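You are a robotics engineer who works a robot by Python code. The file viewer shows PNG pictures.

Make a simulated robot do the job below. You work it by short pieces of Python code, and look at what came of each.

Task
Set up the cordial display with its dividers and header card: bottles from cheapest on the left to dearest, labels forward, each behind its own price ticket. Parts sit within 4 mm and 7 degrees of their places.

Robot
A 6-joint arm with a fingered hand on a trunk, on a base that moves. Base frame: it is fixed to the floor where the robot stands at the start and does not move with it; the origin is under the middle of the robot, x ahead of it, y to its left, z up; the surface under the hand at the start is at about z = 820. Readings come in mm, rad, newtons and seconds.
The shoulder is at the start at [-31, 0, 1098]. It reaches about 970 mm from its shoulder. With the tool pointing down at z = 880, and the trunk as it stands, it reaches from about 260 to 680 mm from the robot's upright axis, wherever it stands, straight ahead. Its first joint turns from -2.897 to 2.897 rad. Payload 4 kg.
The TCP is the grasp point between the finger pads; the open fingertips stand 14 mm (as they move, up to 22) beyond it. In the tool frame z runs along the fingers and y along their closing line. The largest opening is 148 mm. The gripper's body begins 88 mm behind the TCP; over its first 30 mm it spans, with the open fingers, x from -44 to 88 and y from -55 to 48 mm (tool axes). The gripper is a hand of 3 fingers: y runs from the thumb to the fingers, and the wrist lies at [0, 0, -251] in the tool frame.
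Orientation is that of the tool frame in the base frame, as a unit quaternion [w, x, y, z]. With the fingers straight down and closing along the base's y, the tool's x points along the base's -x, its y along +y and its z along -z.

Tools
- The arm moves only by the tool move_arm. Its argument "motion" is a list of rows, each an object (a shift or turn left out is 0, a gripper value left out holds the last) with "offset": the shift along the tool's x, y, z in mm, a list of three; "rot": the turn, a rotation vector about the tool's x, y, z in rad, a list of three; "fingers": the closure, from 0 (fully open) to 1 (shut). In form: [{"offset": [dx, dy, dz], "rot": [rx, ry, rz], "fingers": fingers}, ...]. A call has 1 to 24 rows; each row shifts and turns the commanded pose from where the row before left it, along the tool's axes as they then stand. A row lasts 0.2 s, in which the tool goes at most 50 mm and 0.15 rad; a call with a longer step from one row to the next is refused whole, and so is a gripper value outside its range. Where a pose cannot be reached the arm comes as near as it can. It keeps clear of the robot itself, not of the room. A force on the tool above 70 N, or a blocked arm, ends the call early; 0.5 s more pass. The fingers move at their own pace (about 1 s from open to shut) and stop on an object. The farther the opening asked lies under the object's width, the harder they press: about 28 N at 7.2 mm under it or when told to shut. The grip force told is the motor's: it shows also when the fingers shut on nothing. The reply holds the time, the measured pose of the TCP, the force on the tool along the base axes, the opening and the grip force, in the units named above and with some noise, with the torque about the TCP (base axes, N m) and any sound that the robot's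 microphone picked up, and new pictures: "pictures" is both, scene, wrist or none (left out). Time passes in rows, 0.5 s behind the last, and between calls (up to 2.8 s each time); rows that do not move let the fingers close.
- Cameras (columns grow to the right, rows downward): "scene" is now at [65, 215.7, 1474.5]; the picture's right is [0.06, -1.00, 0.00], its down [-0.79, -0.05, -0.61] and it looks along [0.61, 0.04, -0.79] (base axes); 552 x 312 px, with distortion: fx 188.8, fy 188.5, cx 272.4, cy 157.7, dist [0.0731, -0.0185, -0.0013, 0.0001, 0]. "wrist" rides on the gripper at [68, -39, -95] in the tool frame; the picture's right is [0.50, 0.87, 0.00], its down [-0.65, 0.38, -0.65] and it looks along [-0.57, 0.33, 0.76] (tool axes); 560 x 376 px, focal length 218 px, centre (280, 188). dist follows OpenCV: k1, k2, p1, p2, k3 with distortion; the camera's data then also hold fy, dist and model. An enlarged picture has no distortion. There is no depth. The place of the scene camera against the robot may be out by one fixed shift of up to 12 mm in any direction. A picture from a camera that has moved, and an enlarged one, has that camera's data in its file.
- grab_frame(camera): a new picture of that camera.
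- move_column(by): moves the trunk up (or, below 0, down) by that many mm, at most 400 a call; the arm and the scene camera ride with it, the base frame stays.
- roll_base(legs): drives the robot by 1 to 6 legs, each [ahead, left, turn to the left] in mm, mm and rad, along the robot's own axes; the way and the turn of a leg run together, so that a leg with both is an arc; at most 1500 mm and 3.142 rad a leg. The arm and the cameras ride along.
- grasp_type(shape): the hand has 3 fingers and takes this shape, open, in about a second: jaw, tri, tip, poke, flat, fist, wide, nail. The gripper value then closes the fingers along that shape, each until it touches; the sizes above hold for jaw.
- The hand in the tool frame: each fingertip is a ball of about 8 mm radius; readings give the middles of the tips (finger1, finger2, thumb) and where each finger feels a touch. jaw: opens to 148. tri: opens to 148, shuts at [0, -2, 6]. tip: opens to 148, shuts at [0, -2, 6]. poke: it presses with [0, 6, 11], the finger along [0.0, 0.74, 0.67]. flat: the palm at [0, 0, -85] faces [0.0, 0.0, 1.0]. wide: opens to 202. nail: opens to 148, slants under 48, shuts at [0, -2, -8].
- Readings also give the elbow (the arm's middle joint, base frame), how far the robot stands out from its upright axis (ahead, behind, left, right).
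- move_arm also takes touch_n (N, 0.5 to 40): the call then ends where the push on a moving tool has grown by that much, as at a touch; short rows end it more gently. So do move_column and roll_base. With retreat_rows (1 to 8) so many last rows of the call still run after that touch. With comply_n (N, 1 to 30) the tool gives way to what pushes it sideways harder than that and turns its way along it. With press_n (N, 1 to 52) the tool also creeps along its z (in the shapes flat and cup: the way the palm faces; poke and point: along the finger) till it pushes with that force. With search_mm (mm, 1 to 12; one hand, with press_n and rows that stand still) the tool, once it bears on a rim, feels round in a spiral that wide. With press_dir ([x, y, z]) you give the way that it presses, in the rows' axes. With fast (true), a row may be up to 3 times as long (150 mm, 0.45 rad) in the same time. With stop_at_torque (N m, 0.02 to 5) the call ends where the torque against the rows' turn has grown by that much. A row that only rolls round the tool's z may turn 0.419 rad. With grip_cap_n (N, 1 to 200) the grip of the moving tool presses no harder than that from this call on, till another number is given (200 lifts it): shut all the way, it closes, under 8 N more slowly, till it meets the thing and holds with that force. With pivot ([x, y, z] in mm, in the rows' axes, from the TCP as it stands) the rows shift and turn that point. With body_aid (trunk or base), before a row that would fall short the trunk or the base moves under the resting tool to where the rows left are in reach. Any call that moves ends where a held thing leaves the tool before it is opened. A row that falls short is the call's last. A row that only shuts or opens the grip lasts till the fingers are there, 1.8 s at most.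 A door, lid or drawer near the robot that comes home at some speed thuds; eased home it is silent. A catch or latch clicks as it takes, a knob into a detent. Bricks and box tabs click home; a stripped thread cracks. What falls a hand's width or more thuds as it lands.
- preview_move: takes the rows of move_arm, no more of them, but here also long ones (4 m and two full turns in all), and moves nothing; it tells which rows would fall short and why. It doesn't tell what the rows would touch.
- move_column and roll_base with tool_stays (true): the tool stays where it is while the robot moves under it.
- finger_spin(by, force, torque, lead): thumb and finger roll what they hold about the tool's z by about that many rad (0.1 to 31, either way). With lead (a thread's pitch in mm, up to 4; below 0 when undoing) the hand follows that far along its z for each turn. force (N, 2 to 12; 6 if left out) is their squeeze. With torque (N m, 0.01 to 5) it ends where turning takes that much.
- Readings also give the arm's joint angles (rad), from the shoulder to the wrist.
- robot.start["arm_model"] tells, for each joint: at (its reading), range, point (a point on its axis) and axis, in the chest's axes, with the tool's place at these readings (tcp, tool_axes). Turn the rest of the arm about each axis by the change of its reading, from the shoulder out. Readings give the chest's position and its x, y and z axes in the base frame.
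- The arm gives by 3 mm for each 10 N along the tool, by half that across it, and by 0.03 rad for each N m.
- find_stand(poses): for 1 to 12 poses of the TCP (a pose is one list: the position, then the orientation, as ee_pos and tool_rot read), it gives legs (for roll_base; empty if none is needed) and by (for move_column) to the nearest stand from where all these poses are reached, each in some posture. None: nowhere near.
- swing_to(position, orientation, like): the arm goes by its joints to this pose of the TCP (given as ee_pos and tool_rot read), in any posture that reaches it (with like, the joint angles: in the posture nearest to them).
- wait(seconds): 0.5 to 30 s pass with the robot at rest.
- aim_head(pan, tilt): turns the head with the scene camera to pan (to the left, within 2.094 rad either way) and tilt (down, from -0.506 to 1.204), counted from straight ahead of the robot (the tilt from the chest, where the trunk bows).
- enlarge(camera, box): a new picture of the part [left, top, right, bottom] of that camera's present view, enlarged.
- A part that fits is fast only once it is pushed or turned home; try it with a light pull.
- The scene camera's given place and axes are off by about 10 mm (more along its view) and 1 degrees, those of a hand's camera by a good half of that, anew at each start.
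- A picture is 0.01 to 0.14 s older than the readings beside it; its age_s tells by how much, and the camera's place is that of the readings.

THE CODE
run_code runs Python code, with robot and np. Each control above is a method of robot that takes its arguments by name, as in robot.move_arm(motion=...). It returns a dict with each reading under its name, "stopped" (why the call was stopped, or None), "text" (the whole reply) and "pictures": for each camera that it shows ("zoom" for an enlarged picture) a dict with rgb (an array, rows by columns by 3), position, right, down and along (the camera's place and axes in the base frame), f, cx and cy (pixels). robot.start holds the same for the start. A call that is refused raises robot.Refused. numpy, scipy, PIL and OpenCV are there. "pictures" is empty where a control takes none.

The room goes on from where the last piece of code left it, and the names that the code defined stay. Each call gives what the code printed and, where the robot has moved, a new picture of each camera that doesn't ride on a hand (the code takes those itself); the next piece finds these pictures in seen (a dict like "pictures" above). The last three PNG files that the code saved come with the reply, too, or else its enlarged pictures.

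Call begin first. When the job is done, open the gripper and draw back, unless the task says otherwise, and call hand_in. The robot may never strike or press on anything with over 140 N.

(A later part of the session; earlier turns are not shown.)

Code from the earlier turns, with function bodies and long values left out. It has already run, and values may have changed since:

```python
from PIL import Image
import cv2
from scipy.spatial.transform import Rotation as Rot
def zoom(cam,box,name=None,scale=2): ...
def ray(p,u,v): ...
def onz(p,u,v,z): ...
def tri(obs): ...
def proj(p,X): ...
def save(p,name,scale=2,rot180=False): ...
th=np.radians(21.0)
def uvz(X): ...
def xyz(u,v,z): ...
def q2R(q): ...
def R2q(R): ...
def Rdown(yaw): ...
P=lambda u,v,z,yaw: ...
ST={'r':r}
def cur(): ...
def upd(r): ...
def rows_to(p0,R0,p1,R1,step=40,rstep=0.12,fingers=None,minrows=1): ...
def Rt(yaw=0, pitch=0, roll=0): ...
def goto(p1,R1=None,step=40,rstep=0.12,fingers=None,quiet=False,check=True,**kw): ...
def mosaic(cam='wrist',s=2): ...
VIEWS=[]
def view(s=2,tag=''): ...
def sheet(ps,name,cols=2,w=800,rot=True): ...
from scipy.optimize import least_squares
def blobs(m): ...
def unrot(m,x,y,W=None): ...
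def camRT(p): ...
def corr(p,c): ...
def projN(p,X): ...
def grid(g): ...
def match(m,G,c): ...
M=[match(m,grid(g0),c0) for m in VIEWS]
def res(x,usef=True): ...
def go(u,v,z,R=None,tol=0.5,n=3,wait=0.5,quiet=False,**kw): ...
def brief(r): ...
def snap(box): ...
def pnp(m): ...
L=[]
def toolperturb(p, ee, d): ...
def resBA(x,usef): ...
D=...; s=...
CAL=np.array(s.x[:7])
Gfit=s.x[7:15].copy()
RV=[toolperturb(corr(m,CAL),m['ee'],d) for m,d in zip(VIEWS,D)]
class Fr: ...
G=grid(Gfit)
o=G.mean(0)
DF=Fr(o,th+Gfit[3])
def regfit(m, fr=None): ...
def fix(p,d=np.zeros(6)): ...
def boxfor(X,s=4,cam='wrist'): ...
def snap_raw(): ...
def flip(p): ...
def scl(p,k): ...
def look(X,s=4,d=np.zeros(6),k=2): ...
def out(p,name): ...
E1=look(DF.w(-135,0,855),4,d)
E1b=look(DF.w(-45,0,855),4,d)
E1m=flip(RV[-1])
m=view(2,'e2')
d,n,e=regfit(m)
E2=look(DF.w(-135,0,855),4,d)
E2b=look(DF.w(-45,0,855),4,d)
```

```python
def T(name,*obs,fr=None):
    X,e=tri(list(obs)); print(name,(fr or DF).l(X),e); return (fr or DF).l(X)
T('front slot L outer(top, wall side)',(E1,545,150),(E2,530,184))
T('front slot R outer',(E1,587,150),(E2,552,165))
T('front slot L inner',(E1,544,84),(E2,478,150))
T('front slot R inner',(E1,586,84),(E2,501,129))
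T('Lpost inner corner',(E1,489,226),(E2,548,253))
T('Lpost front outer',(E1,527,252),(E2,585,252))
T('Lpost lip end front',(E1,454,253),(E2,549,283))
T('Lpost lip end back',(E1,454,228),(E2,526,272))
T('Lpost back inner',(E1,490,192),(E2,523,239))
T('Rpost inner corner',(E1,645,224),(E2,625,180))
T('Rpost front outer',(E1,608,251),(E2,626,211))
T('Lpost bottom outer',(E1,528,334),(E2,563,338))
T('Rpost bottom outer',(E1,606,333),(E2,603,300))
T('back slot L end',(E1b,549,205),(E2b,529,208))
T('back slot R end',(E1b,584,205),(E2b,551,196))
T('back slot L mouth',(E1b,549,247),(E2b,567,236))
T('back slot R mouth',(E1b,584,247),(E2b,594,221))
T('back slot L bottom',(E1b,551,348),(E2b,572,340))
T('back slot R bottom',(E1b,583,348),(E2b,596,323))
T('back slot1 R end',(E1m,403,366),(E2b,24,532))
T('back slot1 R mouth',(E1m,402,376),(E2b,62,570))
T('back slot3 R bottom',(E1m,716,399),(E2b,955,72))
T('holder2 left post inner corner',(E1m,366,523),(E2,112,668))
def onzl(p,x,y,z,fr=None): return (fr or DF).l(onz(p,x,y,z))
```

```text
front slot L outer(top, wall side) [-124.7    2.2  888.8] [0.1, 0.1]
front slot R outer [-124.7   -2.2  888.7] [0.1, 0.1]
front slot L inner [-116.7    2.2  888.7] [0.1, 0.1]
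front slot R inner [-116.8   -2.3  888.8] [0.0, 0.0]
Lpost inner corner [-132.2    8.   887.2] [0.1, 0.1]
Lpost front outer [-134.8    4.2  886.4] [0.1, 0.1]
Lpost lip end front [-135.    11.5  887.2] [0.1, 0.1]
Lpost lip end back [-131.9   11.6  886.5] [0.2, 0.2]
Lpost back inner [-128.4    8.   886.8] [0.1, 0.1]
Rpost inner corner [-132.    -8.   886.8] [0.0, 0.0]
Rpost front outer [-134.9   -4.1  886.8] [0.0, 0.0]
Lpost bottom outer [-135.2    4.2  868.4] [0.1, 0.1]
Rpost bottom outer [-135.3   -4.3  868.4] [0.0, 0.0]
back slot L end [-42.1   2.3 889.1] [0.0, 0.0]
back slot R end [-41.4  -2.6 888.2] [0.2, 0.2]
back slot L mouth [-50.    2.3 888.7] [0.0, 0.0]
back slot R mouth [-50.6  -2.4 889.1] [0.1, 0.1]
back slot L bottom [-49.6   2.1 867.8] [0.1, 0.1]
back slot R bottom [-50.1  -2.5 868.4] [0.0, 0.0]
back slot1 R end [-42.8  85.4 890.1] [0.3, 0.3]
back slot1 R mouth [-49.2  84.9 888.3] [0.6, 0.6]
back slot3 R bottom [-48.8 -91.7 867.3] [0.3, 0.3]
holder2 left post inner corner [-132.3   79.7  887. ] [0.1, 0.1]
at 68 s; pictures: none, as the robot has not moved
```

```python
TF=Fr([0,0,0],th)
go(420,380,1030,Rt(-60))
go(390,-70,1020,Rt(-30,-5))
m=view(3,'r1'); R1=flip(fix(m)); out(R1,'a.png')
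go(390,70,1010,Rt(-80,0))
m=view(3,'r2'); R2=flip(fix(m)); out(R2,'b.png')
go(390,-190,1010,Rt(10,0))
m=view(3,'r3'); R3=flip(fix(m)); out(R3,'c.png')
```

```text
uvz [ 418.7  380.8 1027.4] ypr [-60.2  -0.1   0.2] F [-0.2  0.2 -0.7] M [-0.01, 0.01, -0.02] gap 147.7 gf 0.1 stop None
uvz [ 390.7  -68.9 1019.2] ypr [-29.9  -5.3   0.2] F [0.2 0.2 0. ] M [0.04, -0.01, 0.0] gap 147.7 gf 0.0 stop None
uvz [ 390.3   70.4 1012.2] ypr [-79.8  -0.2  -0. ] F [-0.2  0.2 -0.2] M [-0.01, 0.03, 0.04] gap 147.7 gf 0.1 stop None
uvz [ 390.2 -189.6 1012.2] ypr [10.3 -0.2  0.2] F [ 0.3 -0.1 -0.1] M [0.04, 0.02, -0.01] gap 147.7 gf 0.0 stop None
at 86 s; pictures: scene, a.png, b.png, c.png
```

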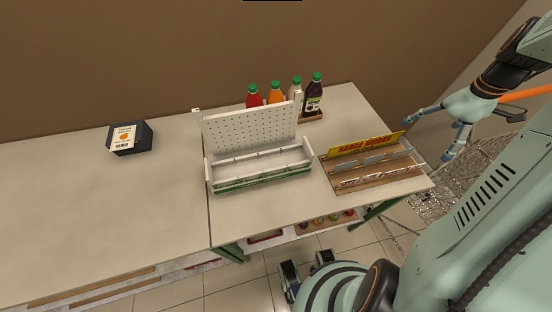

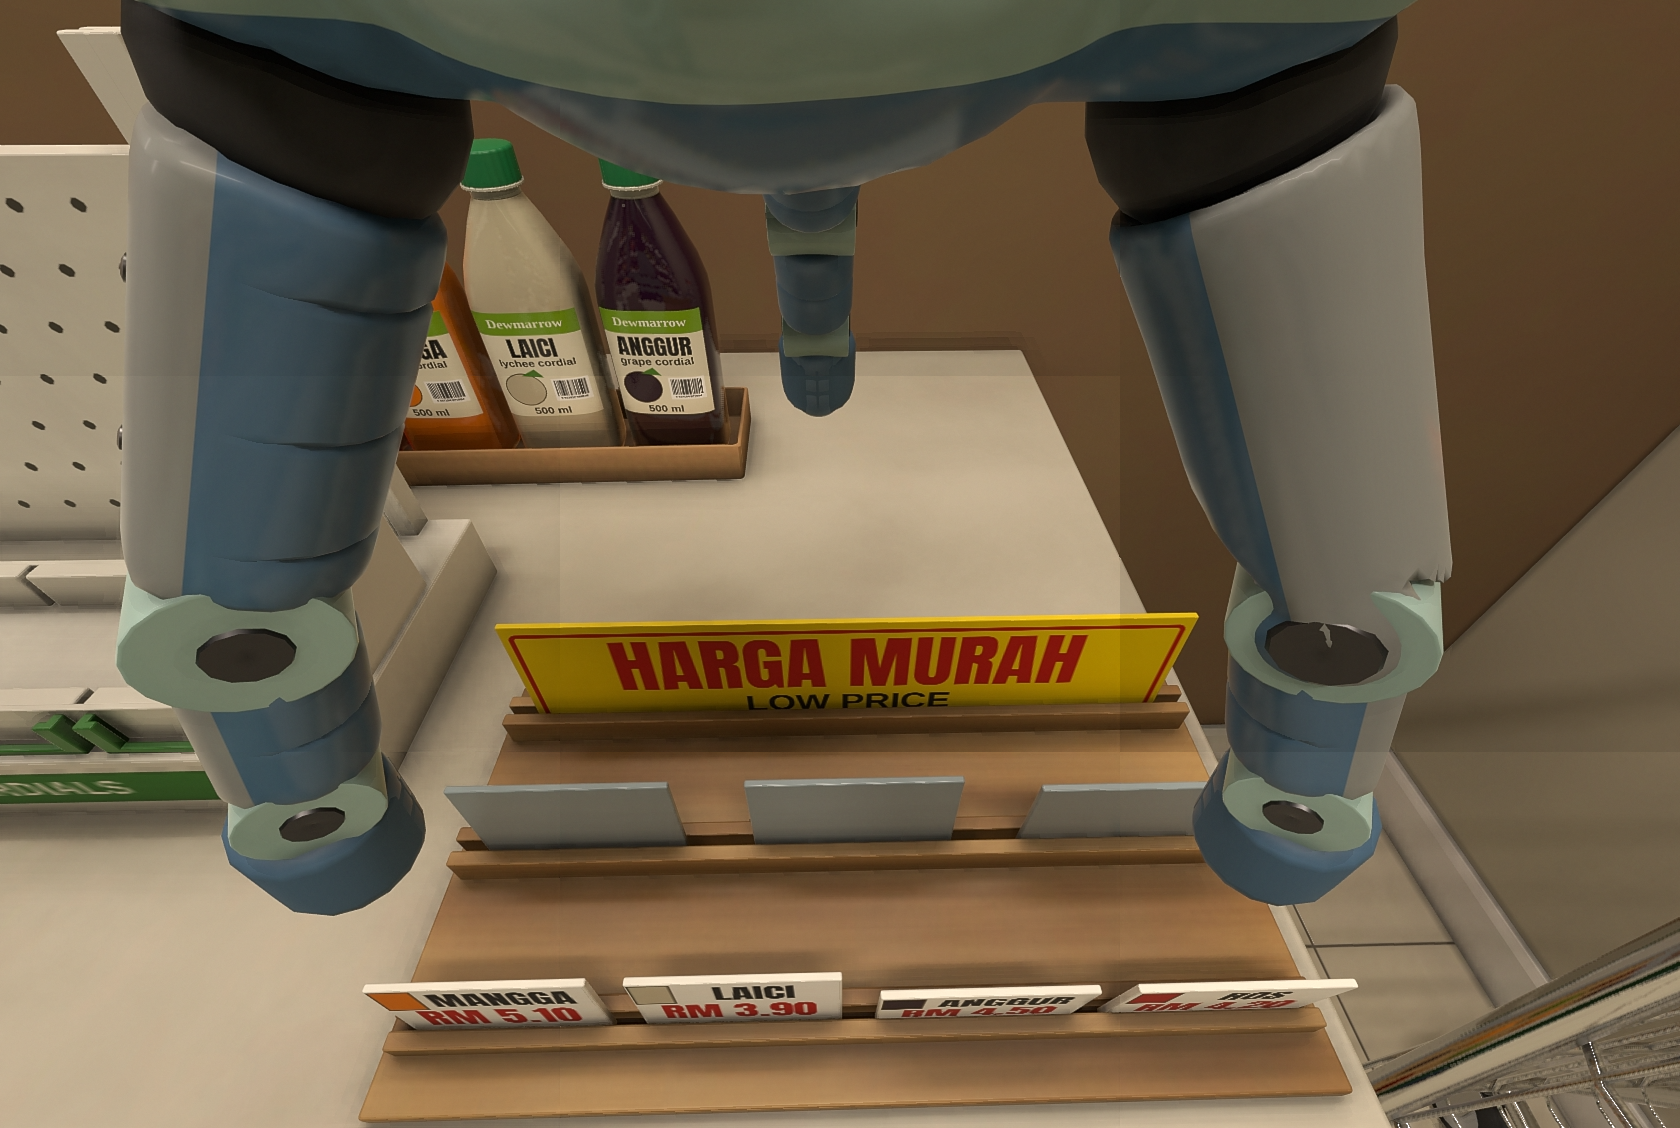

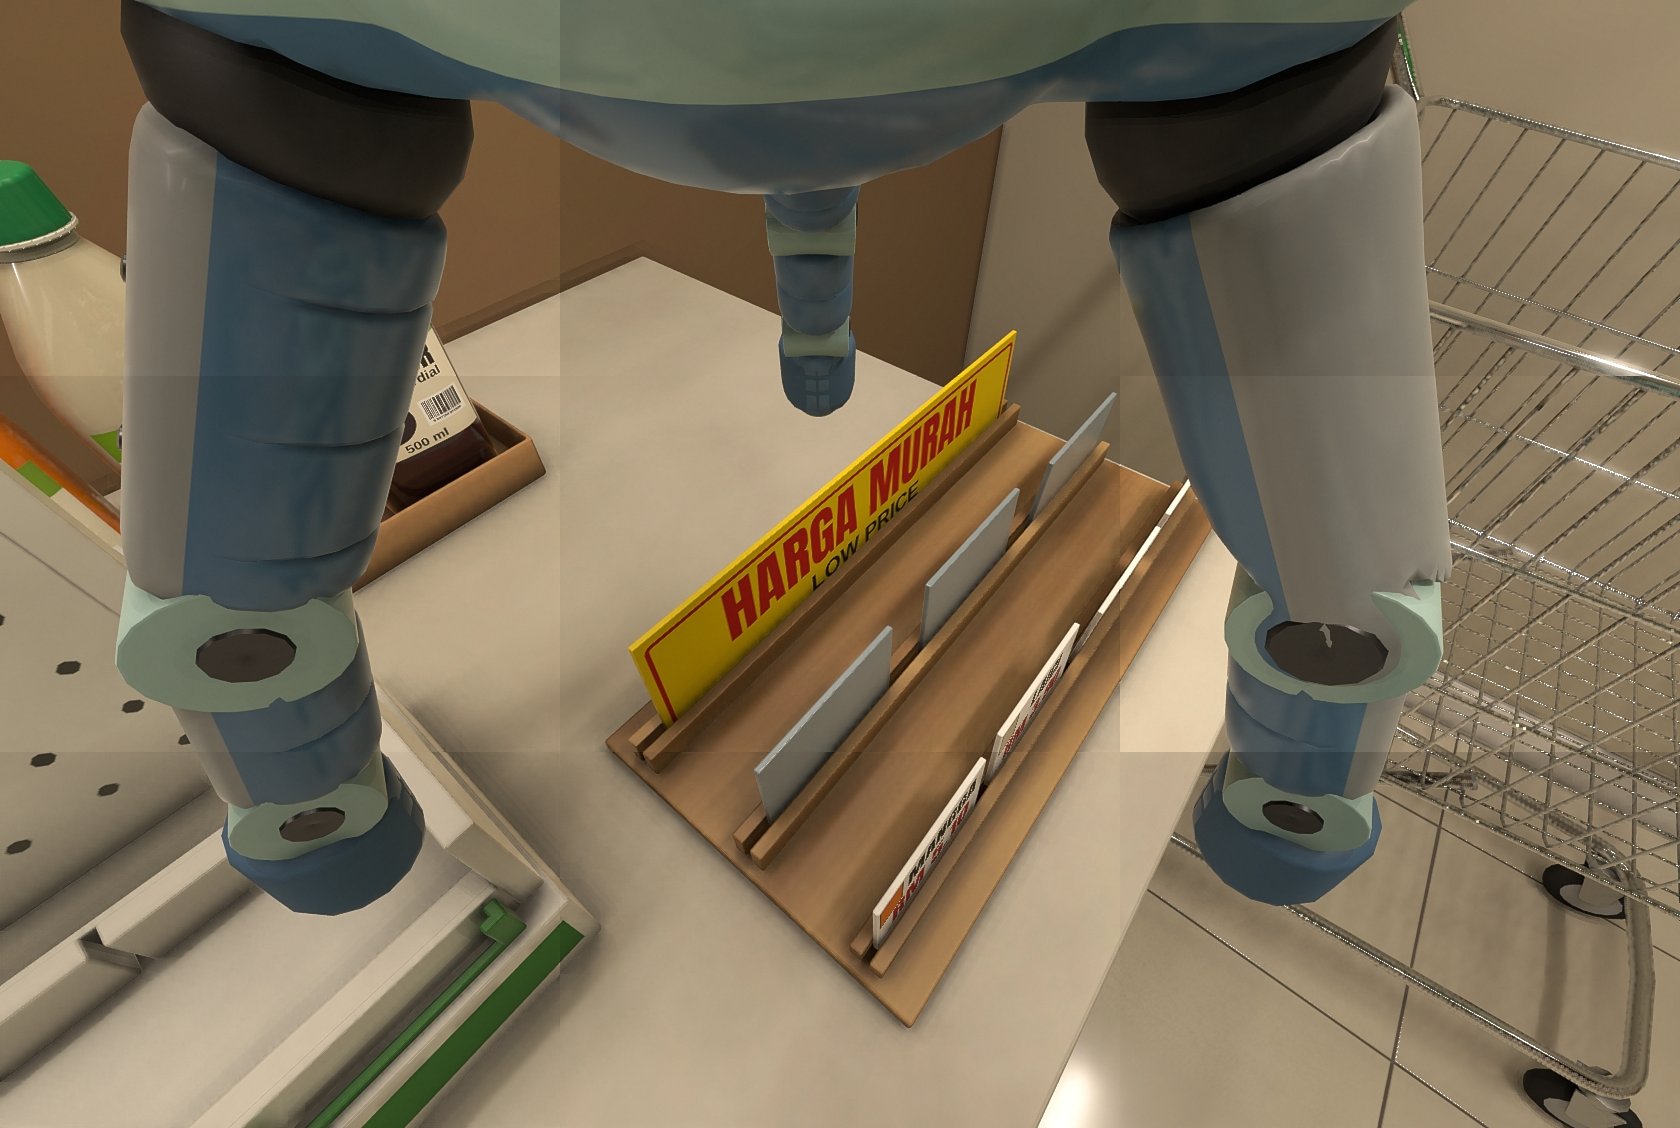

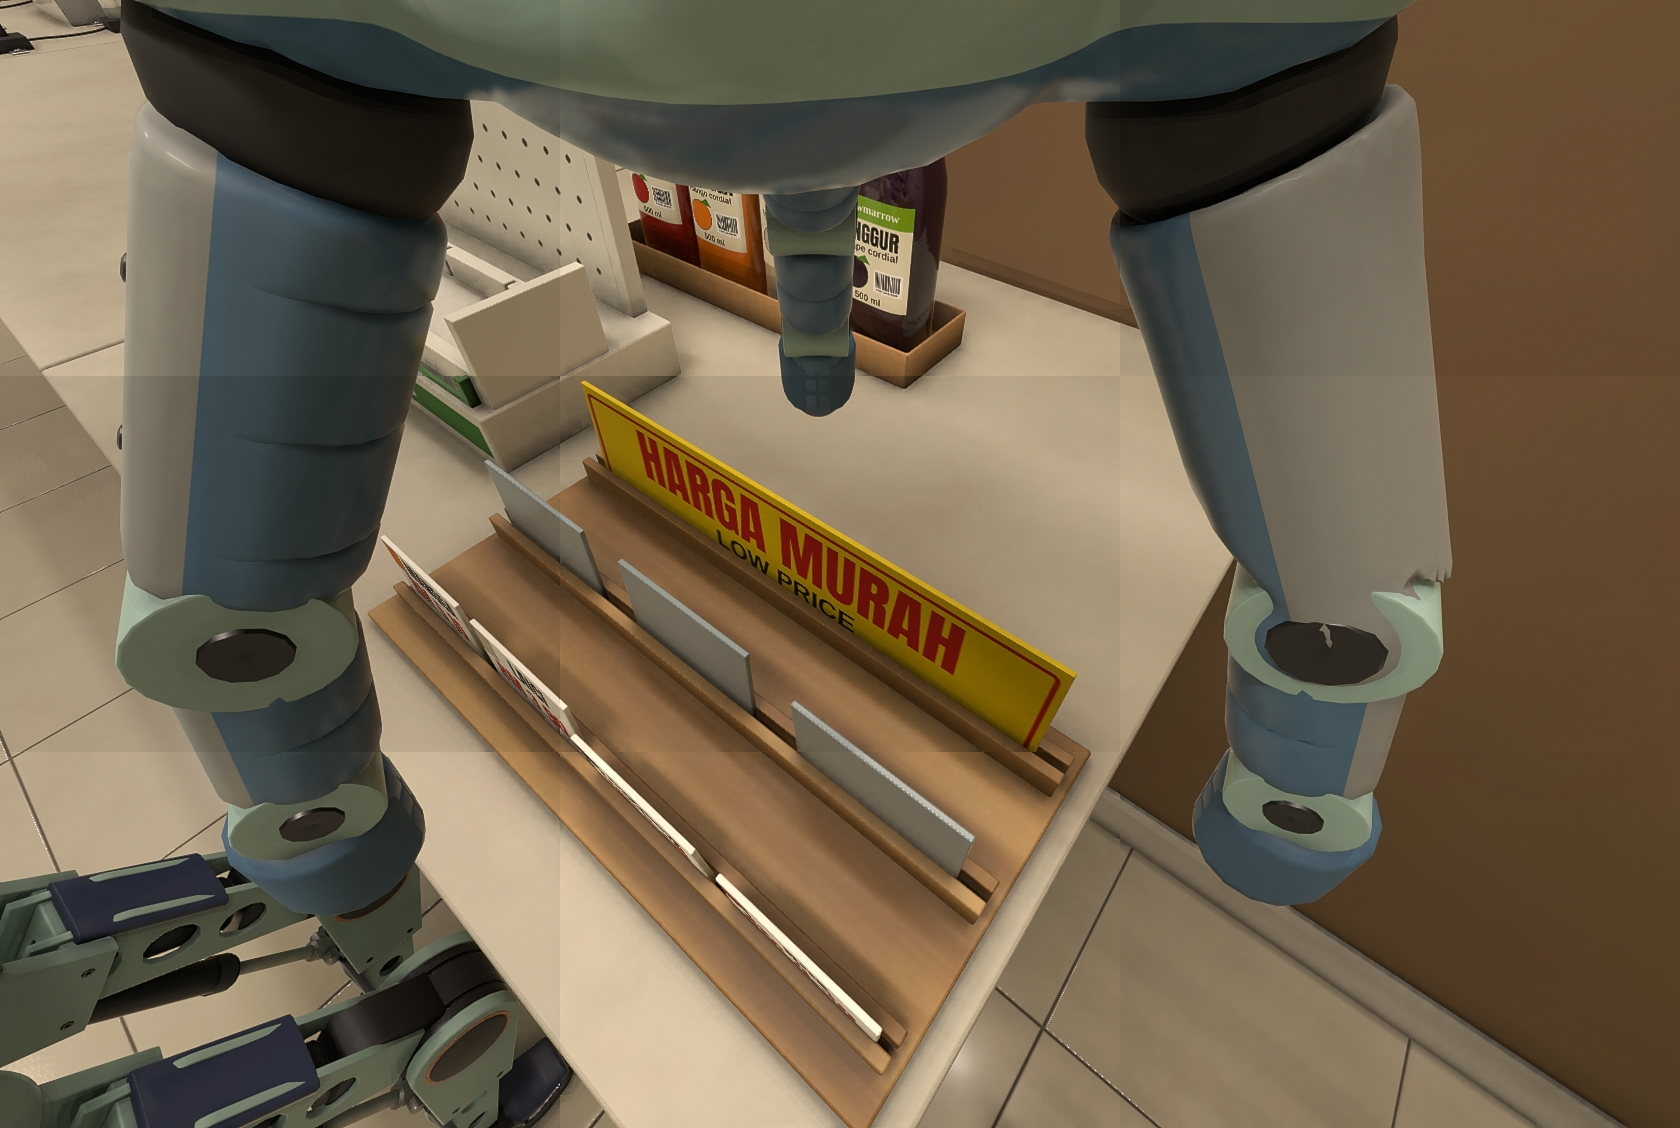

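```python
def TT(n,*o): return T(n,*o,fr=TF)
TT('hdr L',(R1,496,629),(R2,633,654),(R3,582,386))
TT('hdr R',(R1,1198,617),(R2,1017,333),(R3,1073,677))
TT('div1 L',(R1,444,792),(R2,759,772),(R3,485,463))
TT('div1 R',(R1,668,787),(R2,892,629),(R3,581,533))
TT('div2 L',(R1,745,785),(R2,929,585),(R3,618,564))
TT('div2 R',(R1,963,782),(R2,1019,490),(R3,745,657))
TT('div3 L',(R1,1043,790),(R2,1053,462),(R3,791,706))
TT('div3 R',(R2,1116,394),(R3,970,842))
TT('mangga L',(R1,363,992),(R2,879,912),(R3,381,539))
TT('mangga R',(R1,585,986),(R2,985,760),(R3,455,606))
TT('laici L',(R1,623,985),(R2,1003,733),(R3,470,622))
TT('laici R',(R1,842,979),(R2,1079,625),(R3,563,709))
TT('anggur L',(R1,882,997),(R2,1103,615),(R3,570,739))
TT('anggur R',(R1,1102,992),(R2,1159,529),(R3,690,855))
TT('ros L',(R1,1139,990),(R3,716,879))
TT('ros R',(R1,1358,986),(R3,876,1041))
TT('rack FL top',(R1,360,1117),(R2,909,1022),(R3,369,613))
TT('rack FR top',(R1,1352,1089),(R3,866,1128))
TT('rack BR',(R2,1022,421),(R3,1090,750))
TT('rail1 front L top',(R1,384,1048),(R2,881,967))
TT('rail2 front L top',(R1,447,865),(R2,762,858),(R3,489,519))
TT('rail2 front R top',(R2,1110,446),(R3,975,916))
TT('carton FR bottom',(R1,742,478),(R2,546,472),(R3,904,388))
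TT('carton FR top',(R1,746,444),(R2,533,438),(R3,906,354))
TT('table BR',(R1,1023,350),(R2,642,257))
TT('side wall R top front',(R2,472,824),(R3,455,323))
```

```text
hdr L [486.3  70.3 901.1] [0.6, 0.7, 0.4]
hdr R [ 489.5 -228.6  903.1] [0.8, 1.1, 0.4]
div1 L [420.6  69.9 887.7] [0.2, 0.2, 0.3]
div1 R [422.1 -11.3 887.3] [0.2, 0.9, 0.8]
div2 L [422.4 -40.2 887.7] [0.5, 0.2, 0.5]
div2 R [ 423.3 -120.7  887.8] [0.3, 0.6, 0.4]
div3 L [ 419.5 -150.   888.4] [0.8, 0.4, 0.5]
div3 R [ 420.2 -230.6  887.9] [0.2, 0.2]
mangga L [361.1  75.7 874. ] [0.3, 0.1, 0.3]
mangga R [362.4   7.  874.1] [0.7, 0.6, 0.9]
laici L [362.3  -6.2 874.9] [0.3, 0.2, 0.4]
laici R [363.4 -74.9 874.1] [0.4, 0.7, 0.5]
anggur L [357.9 -87.5 873.5] [0.9, 1.0, 0.1]
anggur R [ 359.1 -156.9  873.6] [0.8, 0.7, 0.2]
ros L [ 359.8 -169.4  873.6] [0.4, 0.4]
ros R [ 359.8 -239.   874.3] [1.0, 1.0]
rack FL top [335.6  87.4 827.6] [0.5, 0.1, 0.5]
rack FR top [ 341.6 -250.5  828.7] [1.0, 1.0]
rack BR [ 489.6 -246.4  839.9] [14.5, 14.5]
rail1 front L top [352.6  82.1 838.7] [0.4, 0.4]
rail2 front L top [411.5  83.4 843.9] [0.2, 0.4, 0.5]
rail2 front R top [ 415.2 -244.   843.3] [0.3, 0.3]
carton FR bottom [700.3  -4.5 821.7] [1.2, 0.5, 0.9]
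carton FR top [698.8  -6.9 851.6] [2.7, 1.7, 1.7]
table BR [ 911.2 -257.2  817.7] [0.4, 0.4]
side wall R top front [460.7 142.1 923.4] [0.9, 0.9]
at 86 s; pictures: none, as the robot has not moved
```

```python
go(380,-40,1000,Rt(-90))
ps=[]
for f in (0.5,0.7,0.8,0.9,1.0):
    r=upd(robot.move_arm(motion=[{'fingers':f}]))
    print(f,r['finger_gap'],r['grasp_force'],r['fingertips'])
    if f in (0.7,0.8,0.9,1.0): ps.append(flip(snap([140,94,420,282])))
sheet(ps,'a.png',rot=False,w=700)
r=robot.aim_head(pan=-0.55,tilt=0.95); print(r['head pan, tilt'])
z=zoom('scene',[240,60,420,200],'b.png')
```

```text
uvz [380.4 -40.5 999.7] ypr [-89.8  -0.3  -0.1] F [-0.2  0.1 -0.2] M [-0.01, 0.02, 0.0] gap 147.7 gf 0.0 stop None
0.5 73.1 0.0 [[38.2, 21.9, 6.2], [-37.4, 22.8, 5.6], [0.1, -45.3, 5.7]]
0.7 41.4 0.0 [[23.2, 13.2, 4.8], [-22.0, 12.7, 4.9], [-0.2, -28.3, 4.9]]
0.8 28.3 0.1 [[14.9, 9.7, 4.3], [-16.3, 9.1, 3.1], [-0.3, -19.2, 5.1]]
0.9 15.8 0.0 [[8.1, 5.1, 3.5], [-8.6, 5.2, 3.1], [0.2, -12.1, 3.8]]
1.0 0.0 28.4 [[5.0, 3.1, 5.7], [-5.9, 3.5, 5.7], [0.2, -6.0, 6.3]]
[-0.548, 0.949]
at 99 s; pictures: scene, a.png, b.png
```

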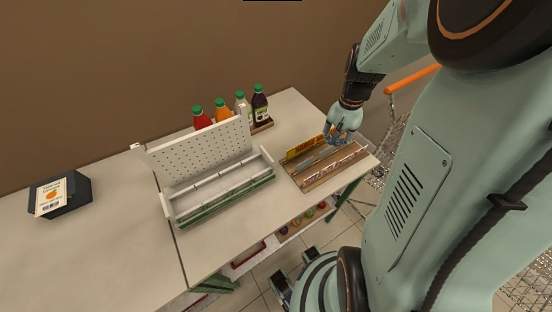

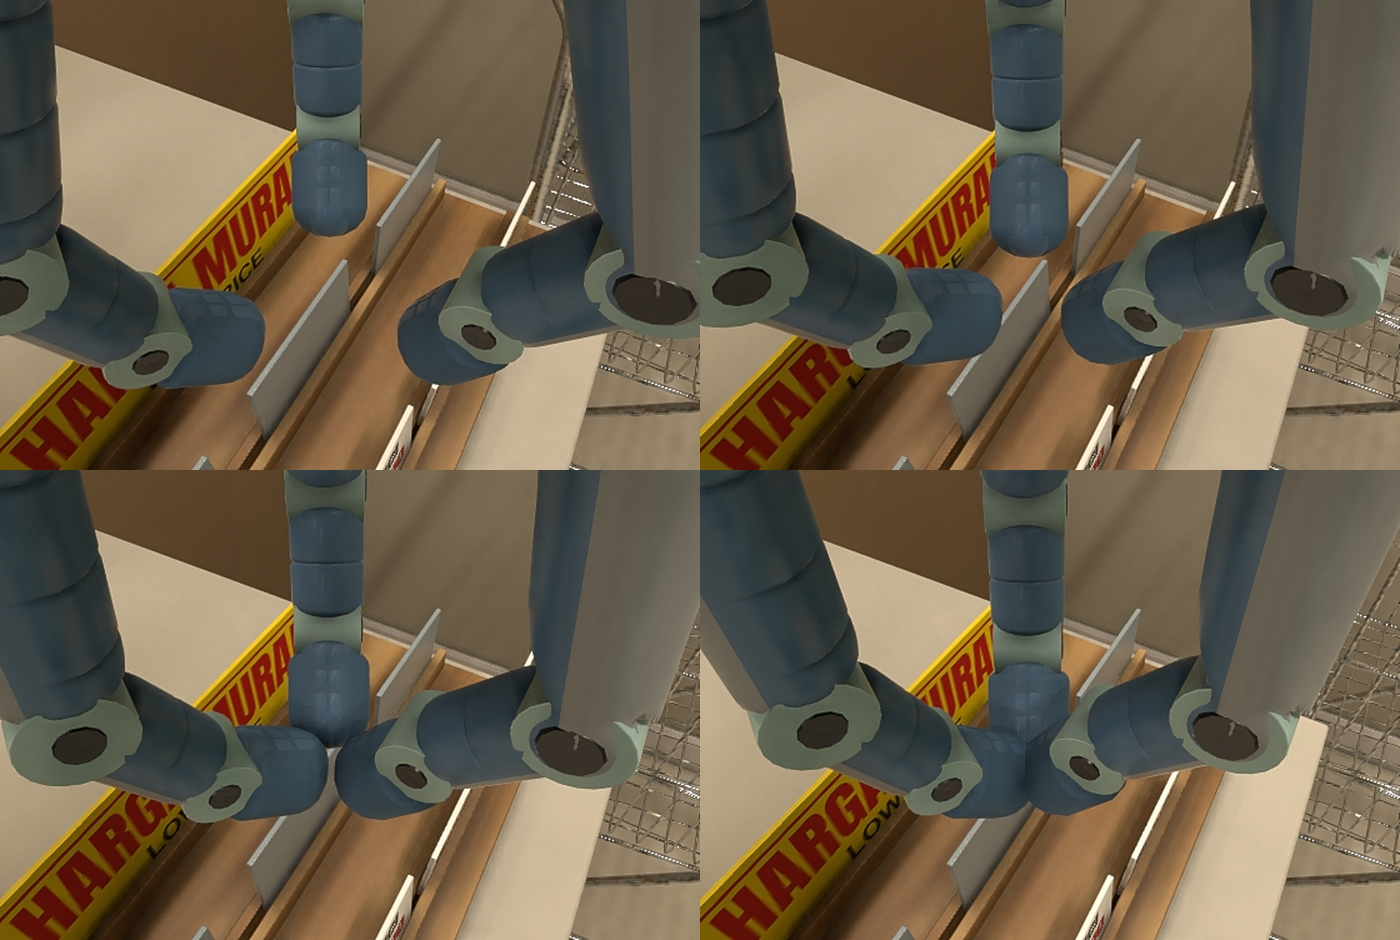

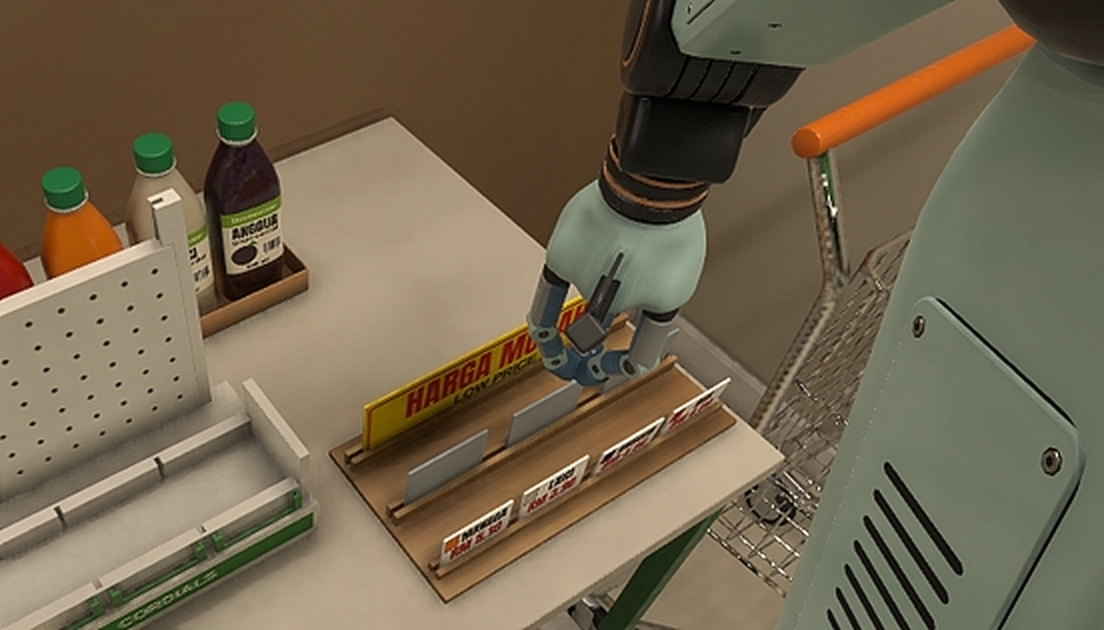

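```python
def toolcam(p):
    # camera (corrected) in tool frame, for flipped raw snap p
    pass
raw=snap_raw(); Rtool=q2R(raw['q'])
Rc,tc=camRT(raw)
print(Rtool.T@Rc, Rtool.T@(tc-raw['ee']))
# nominal mount averaged over views
Rs=[];ts=[]
for m in VIEWS:
    Rq=q2R(m['q']); Rc,tc=camRT(m); Rs.append(Rq.T@Rc); ts.append(Rq.T@(tc-m['ee']))
RM=Rot.from_matrix(np.array(Rs)).mean().as_matrix(); tM=np.mean(ts,0)
with np.printoptions(precision=4): print(RM,tM,np.std(ts,0))
RMc=RM@Rot.from_rotvec(CAL[:3]).as_matrix(); tMc=tM+RM@CAL[3:6]; print(tMc)
def intool(p,flipped=True):
    q=dict(p); sg=-1 if flipped else 1
    q['right']=sg*RMc[:,0];q['down']=sg*RMc[:,1];q['along']=RMc[:,2];q['position']=tMc; return q
def onplane(p,x,y,n,d):
    o,r_=ray(p,x,y); n=np.array(n,float); return o+r_*(d-n@o)/(n@r_)
n1=np.array([np.sin(np.pi/6),-np.cos(np.pi/6),0]); e1=np.array([np.cos(np.pi/6),np.sin(np.pi/6),0])
for k,pts in ((1,[(887,350),(735,285),(830,372),(700,330)]),(3,[(925,790-470),(800,735-470)])):
    q=intool(scl(ps[k],1.25))
    for x,y in pts:
        X=onplane(q,x-700,y,n1,10); print(k,'radial',round(X@e1,1),'z',round(X[2],1))
q=intool(scl(ps[1],1.25))
print('tips proj',[proj(q,t) for t in [[14.9, 9.7, 4.3], [-16.3, 9.1, 3.1], [-0.3, -19.2, 5.1]]])
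im=q['rgb'].copy()
for t in [[14.9, 9.7, 4.3], [-16.3, 9.1, 3.1], [-0.3, -19.2, 5.1]]:
    c=proj(q,t); rr=8*q['f']/((np.array(t)-q['position'])@q['along']); cv2.circle(im,(int(c[0]),int(c[1])),int(rr),(255,0,0),1)
Image.fromarray(im).save('a.png')
```

```text
[[ 0.5 -0.7 -0.6]
 [ 0.9  0.4  0.3]
 [ 0.  -0.7  0.8]] [ 67.4 -37.7 -96.1]
[[ 0.5005 -0.6549 -0.5663]
 [ 0.8658  0.3785  0.3274]
 [-0.     -0.6541  0.7564]] [ 67.5311 -38.8883 -95.2064] [0.9444 0.8023 0.9478]
[  63.   -41.7 -103. ]
1 radial 34.3 z -12.4
1 radial 48.3 z -43.2
1 radial 44.5 z -13.9
1 radial 55.3 z -37.4
3 radial 26.2 z -16.2
3 radial 40.1 z -42.1
tips proj [array([256.3, 316. ]), array([328.3, 225.3]), array([398.2, 322. ])]
at 99 s; pictures: a.png
```

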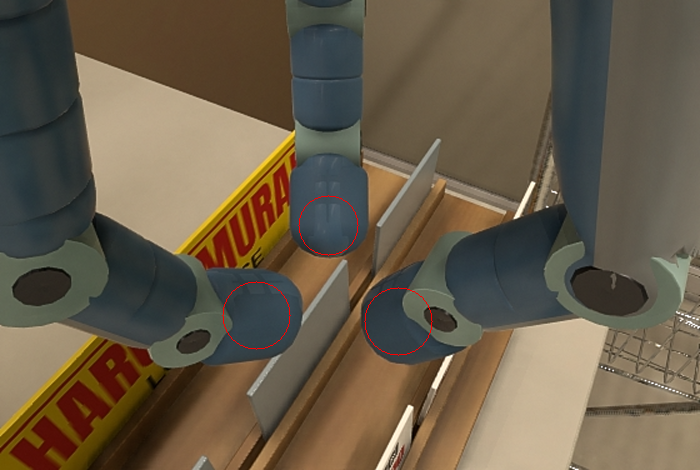

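```python
def tcp_of(p,flipped=False):
    R,t=camRT(p)
    if flipped: R=R*np.array([-1,-1,1])
    Rtl=R@RMc.T; return t-Rtl@tMc, Rtl
for m,_,_ in L:
    d,n,e=regfit(m); a,Ra=tcp_of(fix(m,d)); b,Rb=tcp_of(fix(m))
    with np.printoptions(precision=2): print(uvz(a),'cam-vis',uvz(b-a),'ee-vis',uvz(m['ee']-a),np.degrees(Rot.from_matrix(Rb@Ra.T).as_rotvec()),np.degrees(Rot.from_matrix(q2R(m['q'])@Ra.T).as_rotvec()))
print()
for m,rv in zip(VIEWS,RV):
    a,Ra=tcp_of(rv); b,Rb=tcp_of(fix(m))
    with np.printoptions(precision=2): print(m['tag'],uvz(a),'cam-vis',uvz(b-a),'ee-vis',uvz(m['ee']-a))
```

```text
[ 449.1   331.11 1009.95] cam-vis [-0.31 -0.52  0.1 ] ee-vis [-0.76  0.55 -0.75] [-0.07 -0.04 -0.06] [-0.05 -0.01  0.03]
[ 449.08  331.13 1009.95] cam-vis [-0.3  -0.53  0.1 ] ee-vis [-0.81  0.66 -0.75] [-0.07 -0.04 -0.06] [-0.05 -0.01  0.03]
[ 449.09  331.11 1009.95] cam-vis [-0.34 -0.61  0.1 ] ee-vis [-0.76  0.55 -0.75] [-0.07 -0.04 -0.06] [-0.05 -0.01  0.03]
[ 450.38  331.83 1011.06] cam-vis [ 1.02  0.25 -0.25] ee-vis [0.59 0.54 0.64] [-0.03 -0.04 -0.04] [-0.06  0.01  0.02]
[ 450.4   331.91 1012.03] cam-vis [0.2  0.22 0.5 ] ee-vis [ 0.03 -1.48  0.17] [-0.04 -0.01 -0.05] [-0.05 -0.01  0.02]
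[ 450.34  331.94 1011.06] cam-vis [ 0.43  0.44 -0.16] ee-vis [ 0.   -0.62 -0.86] [-0.09 -0.03  0.01] [-0.04 -0.03  0.02]
[ 451.03  330.55 1009.97] cam-vis [ 0.56 -0.19  0.06] ee-vis [ 0.66 -0.18 -0.57] [-0.02 -0.09  0.01] [-0.03 -0.02  0.  ]
[ 449.65  331.98 1009.92] cam-vis [ 0.08  0.22 -0.04] ee-vis [-1.85 -0.87 -0.52] [-0.07 -0.05 -0.03] [-0.05 -0.01  0.04]
[ 449.64  331.96 1008.87] cam-vis [-0.47  0.04  0.59] ee-vis [-0.82 -0.17  0.63] [-0.02 -0.05  0.  ] [-0.04 -0.03  0.03]
[ 449.63  331.95 1008.86] cam-vis [-0.46  0.07  0.71] ee-vis [-0.85 -0.25  0.64] [-0.02 -0.04  0.  ] [-0.04 -0.02  0.02]
[ 450.69  331.76 1009.94] cam-vis [0.85 0.59 0.03] ee-vis [-0.48  0.03 -0.34] [-0.05 -0.04 -0.13] [-0.05 -0.01  0.02]
[ 450.67  331.75 1009.89] cam-vis [0.77 0.62 0.06] ee-vis [-0.55  0.09 -0.39] [-0.05 -0.04 -0.13] [-0.04 -0.01  0.03]
[ 450.89  332.7  1009.92] cam-vis [-0.89 -0.08  0.09] ee-vis [-0.44  0.29  0.38] [-0.11 -0.03  0.06] [-0.05 -0.02  0.02]
[ 450.9   332.68 1009.9 ] cam-vis [-0.94 -0.14  0.1 ] ee-vis [-0.48  0.21  0.3 ] [-0.11 -0.03  0.06] [-0.04 -0.02  0.01]

c0 [ 380.46  330.41 1078.92] cam-vis [-0.74 -0.79  0.37] ee-vis [-0.24  0.73  0.98]
c1 [ 432.39  199.49 1058.95] cam-vis [ 0.87  0.46 -0.19] ee-vis [-0.36  0.68 -0.55]
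c2 [ 425.28  448.74 1059.3 ] cam-vis [1.19 1.28 1.2 ] ee-vis [-0.81  1.56 -0.5 ]
c3 [ 441.14  327.12 1003.68] cam-vis [ 0.38 -0.05 -0.53] ee-vis [ 0.65 -1.62 -0.08]
c4 [ 440.24  333.33 1166.78] cam-vis [ 0.31  0.29 -0.62] ee-vis [1.05 0.07 0.22]
d1 [439.61 419.33 999.79] cam-vis [-0.36 -0.74 -0.09] ee-vis [-0.47  0.27 -0.09]
d2 [441.05 250.26 989.36] cam-vis [-0.2   0.24 -0.59] ee-vis [-0.31 -1.16 -1.66]
d3 [439.26 330.49 990.18] cam-vis [-0.64 -0.38  0.78] ee-vis [ 0.71  0.31 -1.38]
d4 [450.04 198.55 999.54] cam-vis [-0.22  0.09 -1.27] ee-vis [ 0.06  0.15 -1.44]
l [ 449.1   331.15 1010.03] cam-vis [-0.32 -0.56  0.03] ee-vis [-0.77  0.51 -0.83]
l [ 450.41  331.96 1012.11] cam-vis [0.2  0.17 0.42] ee-vis [ 0.03 -1.53  0.09]
l [ 449.65  332.02 1008.95] cam-vis [-0.48 -0.01  0.51] ee-vis [-0.83 -0.22  0.55]
e1 [450.35 331.15 958.39] cam-vis [-0.19 -0.65 -1.27] ee-vis [ 0.88 -0.6  -0.19]
e2 [450.82 399.5  950.01] cam-vis [-0.3  -0.38  0.  ] ee-vis [-0.25  1.04  0.49]
at 99 s; pictures: none, as the robot has not moved
```

```python
upd(robot.move_arm(motion=[{'fingers':0.3}]))
go(345,-130,960,Rt(-30),n=0)
A=look(TF.w(360,-160,855),2.5); out(A,'a.png')
B=look(TF.w(360,-40,855),3); out(B,'b.png')
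```

```text
uvz [ 345.3 -130.2  959. ] ypr [-29.9   0.1   0.4] F [-0.2  0.2  0.2] M [-0.02, 0.03, 0.01] gap 100.2 gf 0.1 stop None
at 103 s; pictures: scene, a.png, b.png
```

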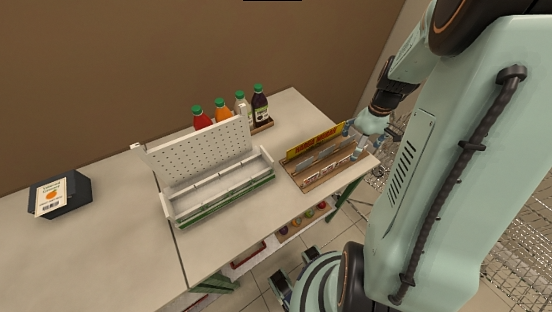

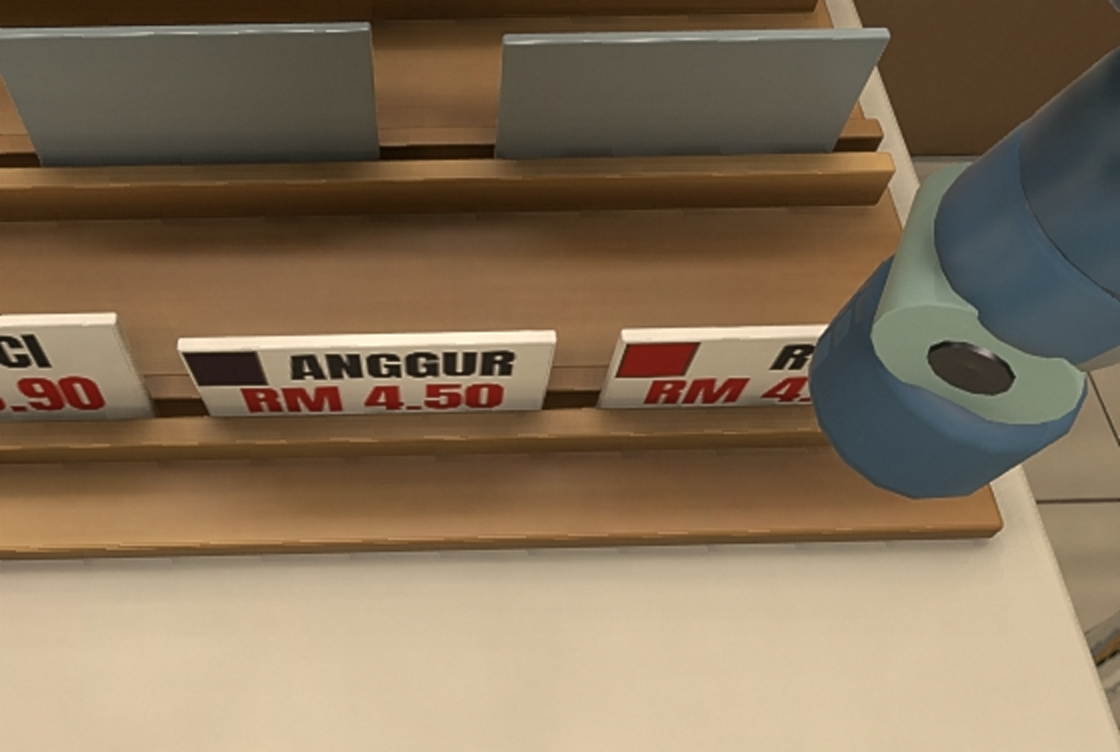

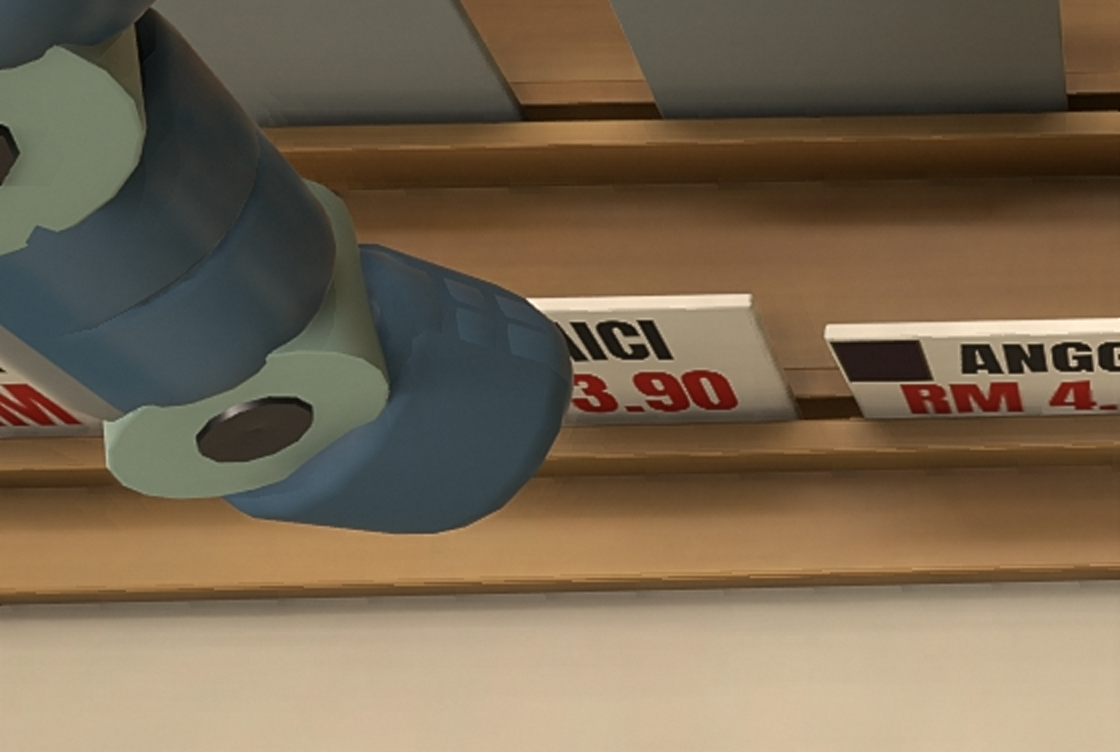

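```python
def tcp_read():
    raw=snap_raw(); b,Rb=tcp_of(fix(raw)); return (b+raw['ee'])/2, Rot.from_matrix(np.array([Rb,q2R(raw['q'])])).mean().as_matrix()
CMD={}
def sync():
    CMD['p'],CMD['R']=tcp_read()
def mv(p1,R1=None,step=40,rstep=0.12,fingers=None,quiet=False,check=True,tail=0,**kw):
    p0,R0=CMD['p'],CMD['R']
    if R1 is None: R1=R0
    p1=np.array(p1,float)
    rows=rows_to(p0,R0,p1,R1,step,rstep,fingers)+[{'offset':[0,0,0]}]*tail
    for i in range(0,len(rows),24):
        if check:
            t=robot.preview_move(motion=rows[i:i+24])['text']
            if not t.startswith('every row'):
                sync(); raise RuntimeError(t)
        r=upd(robot.move_arm(motion=rows[i:i+24],**kw))
        if r['stopped']: break
    if r['stopped'] or 'press_n' in kw or 'comply_n' in kw: sync()
    else: CMD['p'],CMD['R']=p1,R1
    if not quiet:
        brief(r); print('    read-cmd',uvz(np.array(r['ee_pos'])-p1))
    return r
def grip(f,**kw):
    r=upd(robot.move_arm(motion=[{'fingers':f}],**kw)); brief(r); print('    tips',r['fingertips']); return r
sync()
RT=DF.Rt(-90)
mv(TF.w(366.5,-40.5,930),RT,fingers=0.68)
mv(TF.w(366.5,-40.5,895),RT,step=15)
A=look(TF.w(363,-40,865),3); 
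def draw(p,segs,col=(255,0,0),fr=None):
    q=dict(p); im=p['rgb'].copy()
    for s_ in segs:
        P=projN(p,np.array([fr.w(x) if fr else x for x in s_]))
        cv2.polylines(im,[np.round((P-0.5)*16).astype(np.int32)],False,col,1,cv2.LINE_AA,4)
    q['rgb']=im; return q
out(draw(A,[[(362.3,-6.2,874.9),(363.4,-74.9,874.1)]],fr=TF),'a.png')
```

```text
uvz [366.3 -37.7 929.1] ypr [-89.1   0.3  -0.4] F [-0.6 -0.1  0. ] M [0.0, 0.01, 0.02] gap 46.1 gf 0.0 stop None
    read-cmd [-0.2  2.8 -0.9]
uvz [364.8 -41.4 893.1] ypr [-89.    0.4  -0.3] F [-1.1 -0.3 -1. ] M [0.0, 0.0, -0.01] gap 46.4 gf 0.1 stop None
    read-cmd [-1.7 -0.9 -1.9]
at 106 s; pictures: scene, a.png
```

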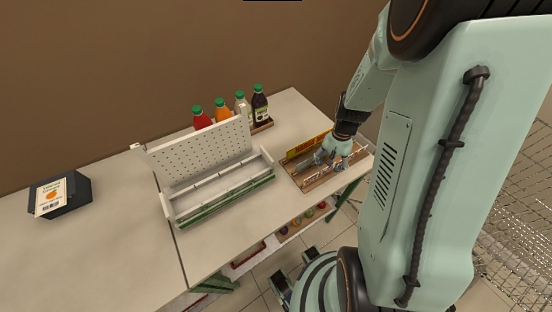

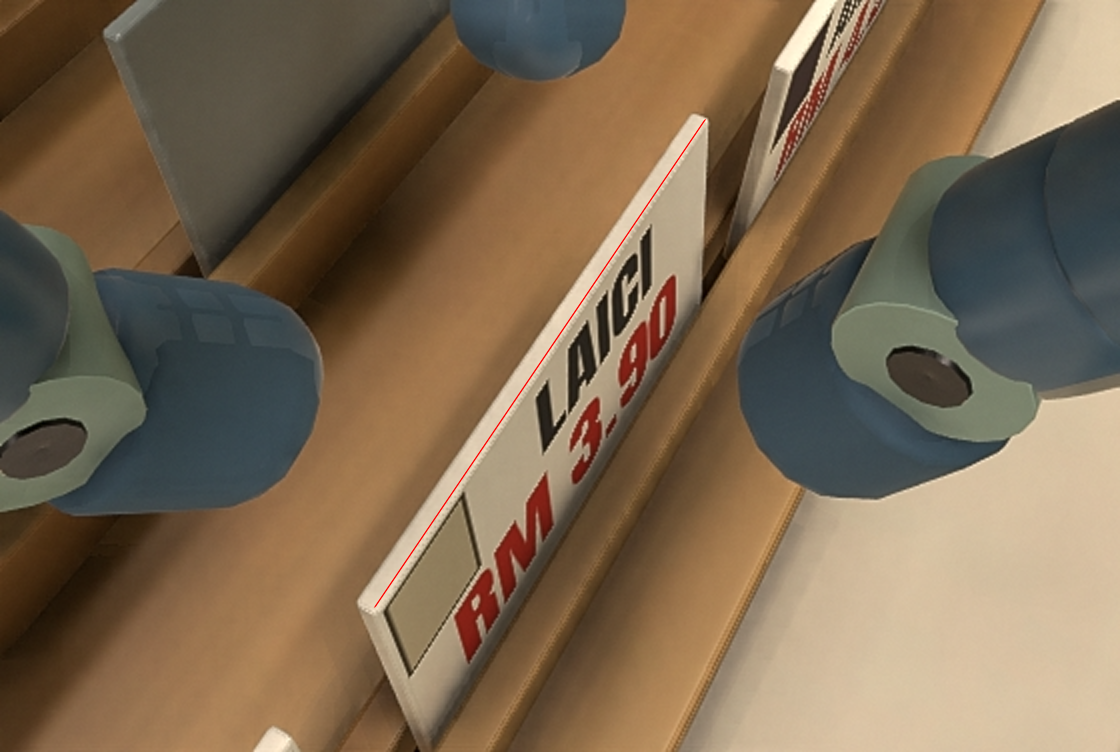

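```python
mv(TF.w(366.5,-40.5,871),RT,step=8,touch_n=4)
A=look(TF.w(363,-40,860),3)
grip(0.8)
r=grip(1.0)
print(r['text'])
r=upd(robot.wait(seconds=1)); brief(r)
B=look(TF.w(363,-40,860),3)
sheet([A,B],'a.png',rot=False)
```

```text
uvz [366.8 -41.6 869.7] ypr [-89.    0.4  -0.3] F [ 0.1 -0.3  0. ] M [0.0, -0.01, -0.02] gap 46.4 gf 0.1 stop None
    read-cmd [ 0.3 -1.1 -1.3]
uvz [366.4 -41.5 870. ] ypr [-89.    0.3  -0.2] F [-0.1  0.2 -0.1] M [-0.01, -0.01, 0.0] gap 28.9 gf 0.0 stop None
    tips [[12.1, 7.2, 2.1], [-12.5, 8.7, 1.9], [-0.2, -18.7, 2.9]]
uvz [366.3 -41.4 870. ] ypr [-89.    0.3  -0.2] F [-0.3 -0.   0.2] M [-0.03, 0.04, 0.0] gap 2.2 gf 27.6 stop None
    ['touch: [[2.9, 0.7, 4.6], -, [0.4, -4.8, 6.2]]']
    tips [[6.0, 3.7, 6.7], [-6.2, 4.7, 4.9], [0.1, -9.6, 6.7]]
clock: 110.5
ee_pos: [356.8, 92.6, 870.0]
tool_rot: [0.0, 0.559, 0.829, -0.003]
force: [-0.5, -0.1, -0.4]
mean force: [-0.23, -0.11, 0.21]
moment: [-0.03, 0.04, 0.0]
finger_gap: 2.2
grasp_force: 27.6
shape: jaw
fingertips: [[6.0, 3.7, 6.7], [-6.2, 4.7, 4.9], [0.1, -9.6, 6.7]]
touch: [[2.9, 0.7, 4.6], -, [0.4, -4.8, 6.2]]
joint angles: [0.644, 0.344, 0.0, 2.224, 0.194, 0.461, -0.836]
elbow: [188.2, 171.0, 1413.8]
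joints allow a turn about the tool's z of: [3.84, -2.094]
trunk travel left (down, up): [-250.0, 67.0]
robot x, y, heading: [13.8, 208.2, 0.359]
stands out: [341.0, 293.0, 355.0, 289.0]
chest position: [-41.8, 188.5, 1104.1]
chest axes: [[0.9244, 0.3489, -0.1541], [-0.3531, 0.9356, 0.0], [0.1442, 0.0544, 0.988]]
head pan, tilt: [-0.548, 0.949]
uvz [366.4 -40.9 870.5] ypr [-89.    0.4  -0.3] F [-1.7 -0.   0.1] M [0.01, 0.03, -0.01] gap 2.3 gf 28.1 stop None
    ['touch: [-, -, [-0.3, -4.8, 6.3]]']
at 111 s; pictures: scene, a.png
```

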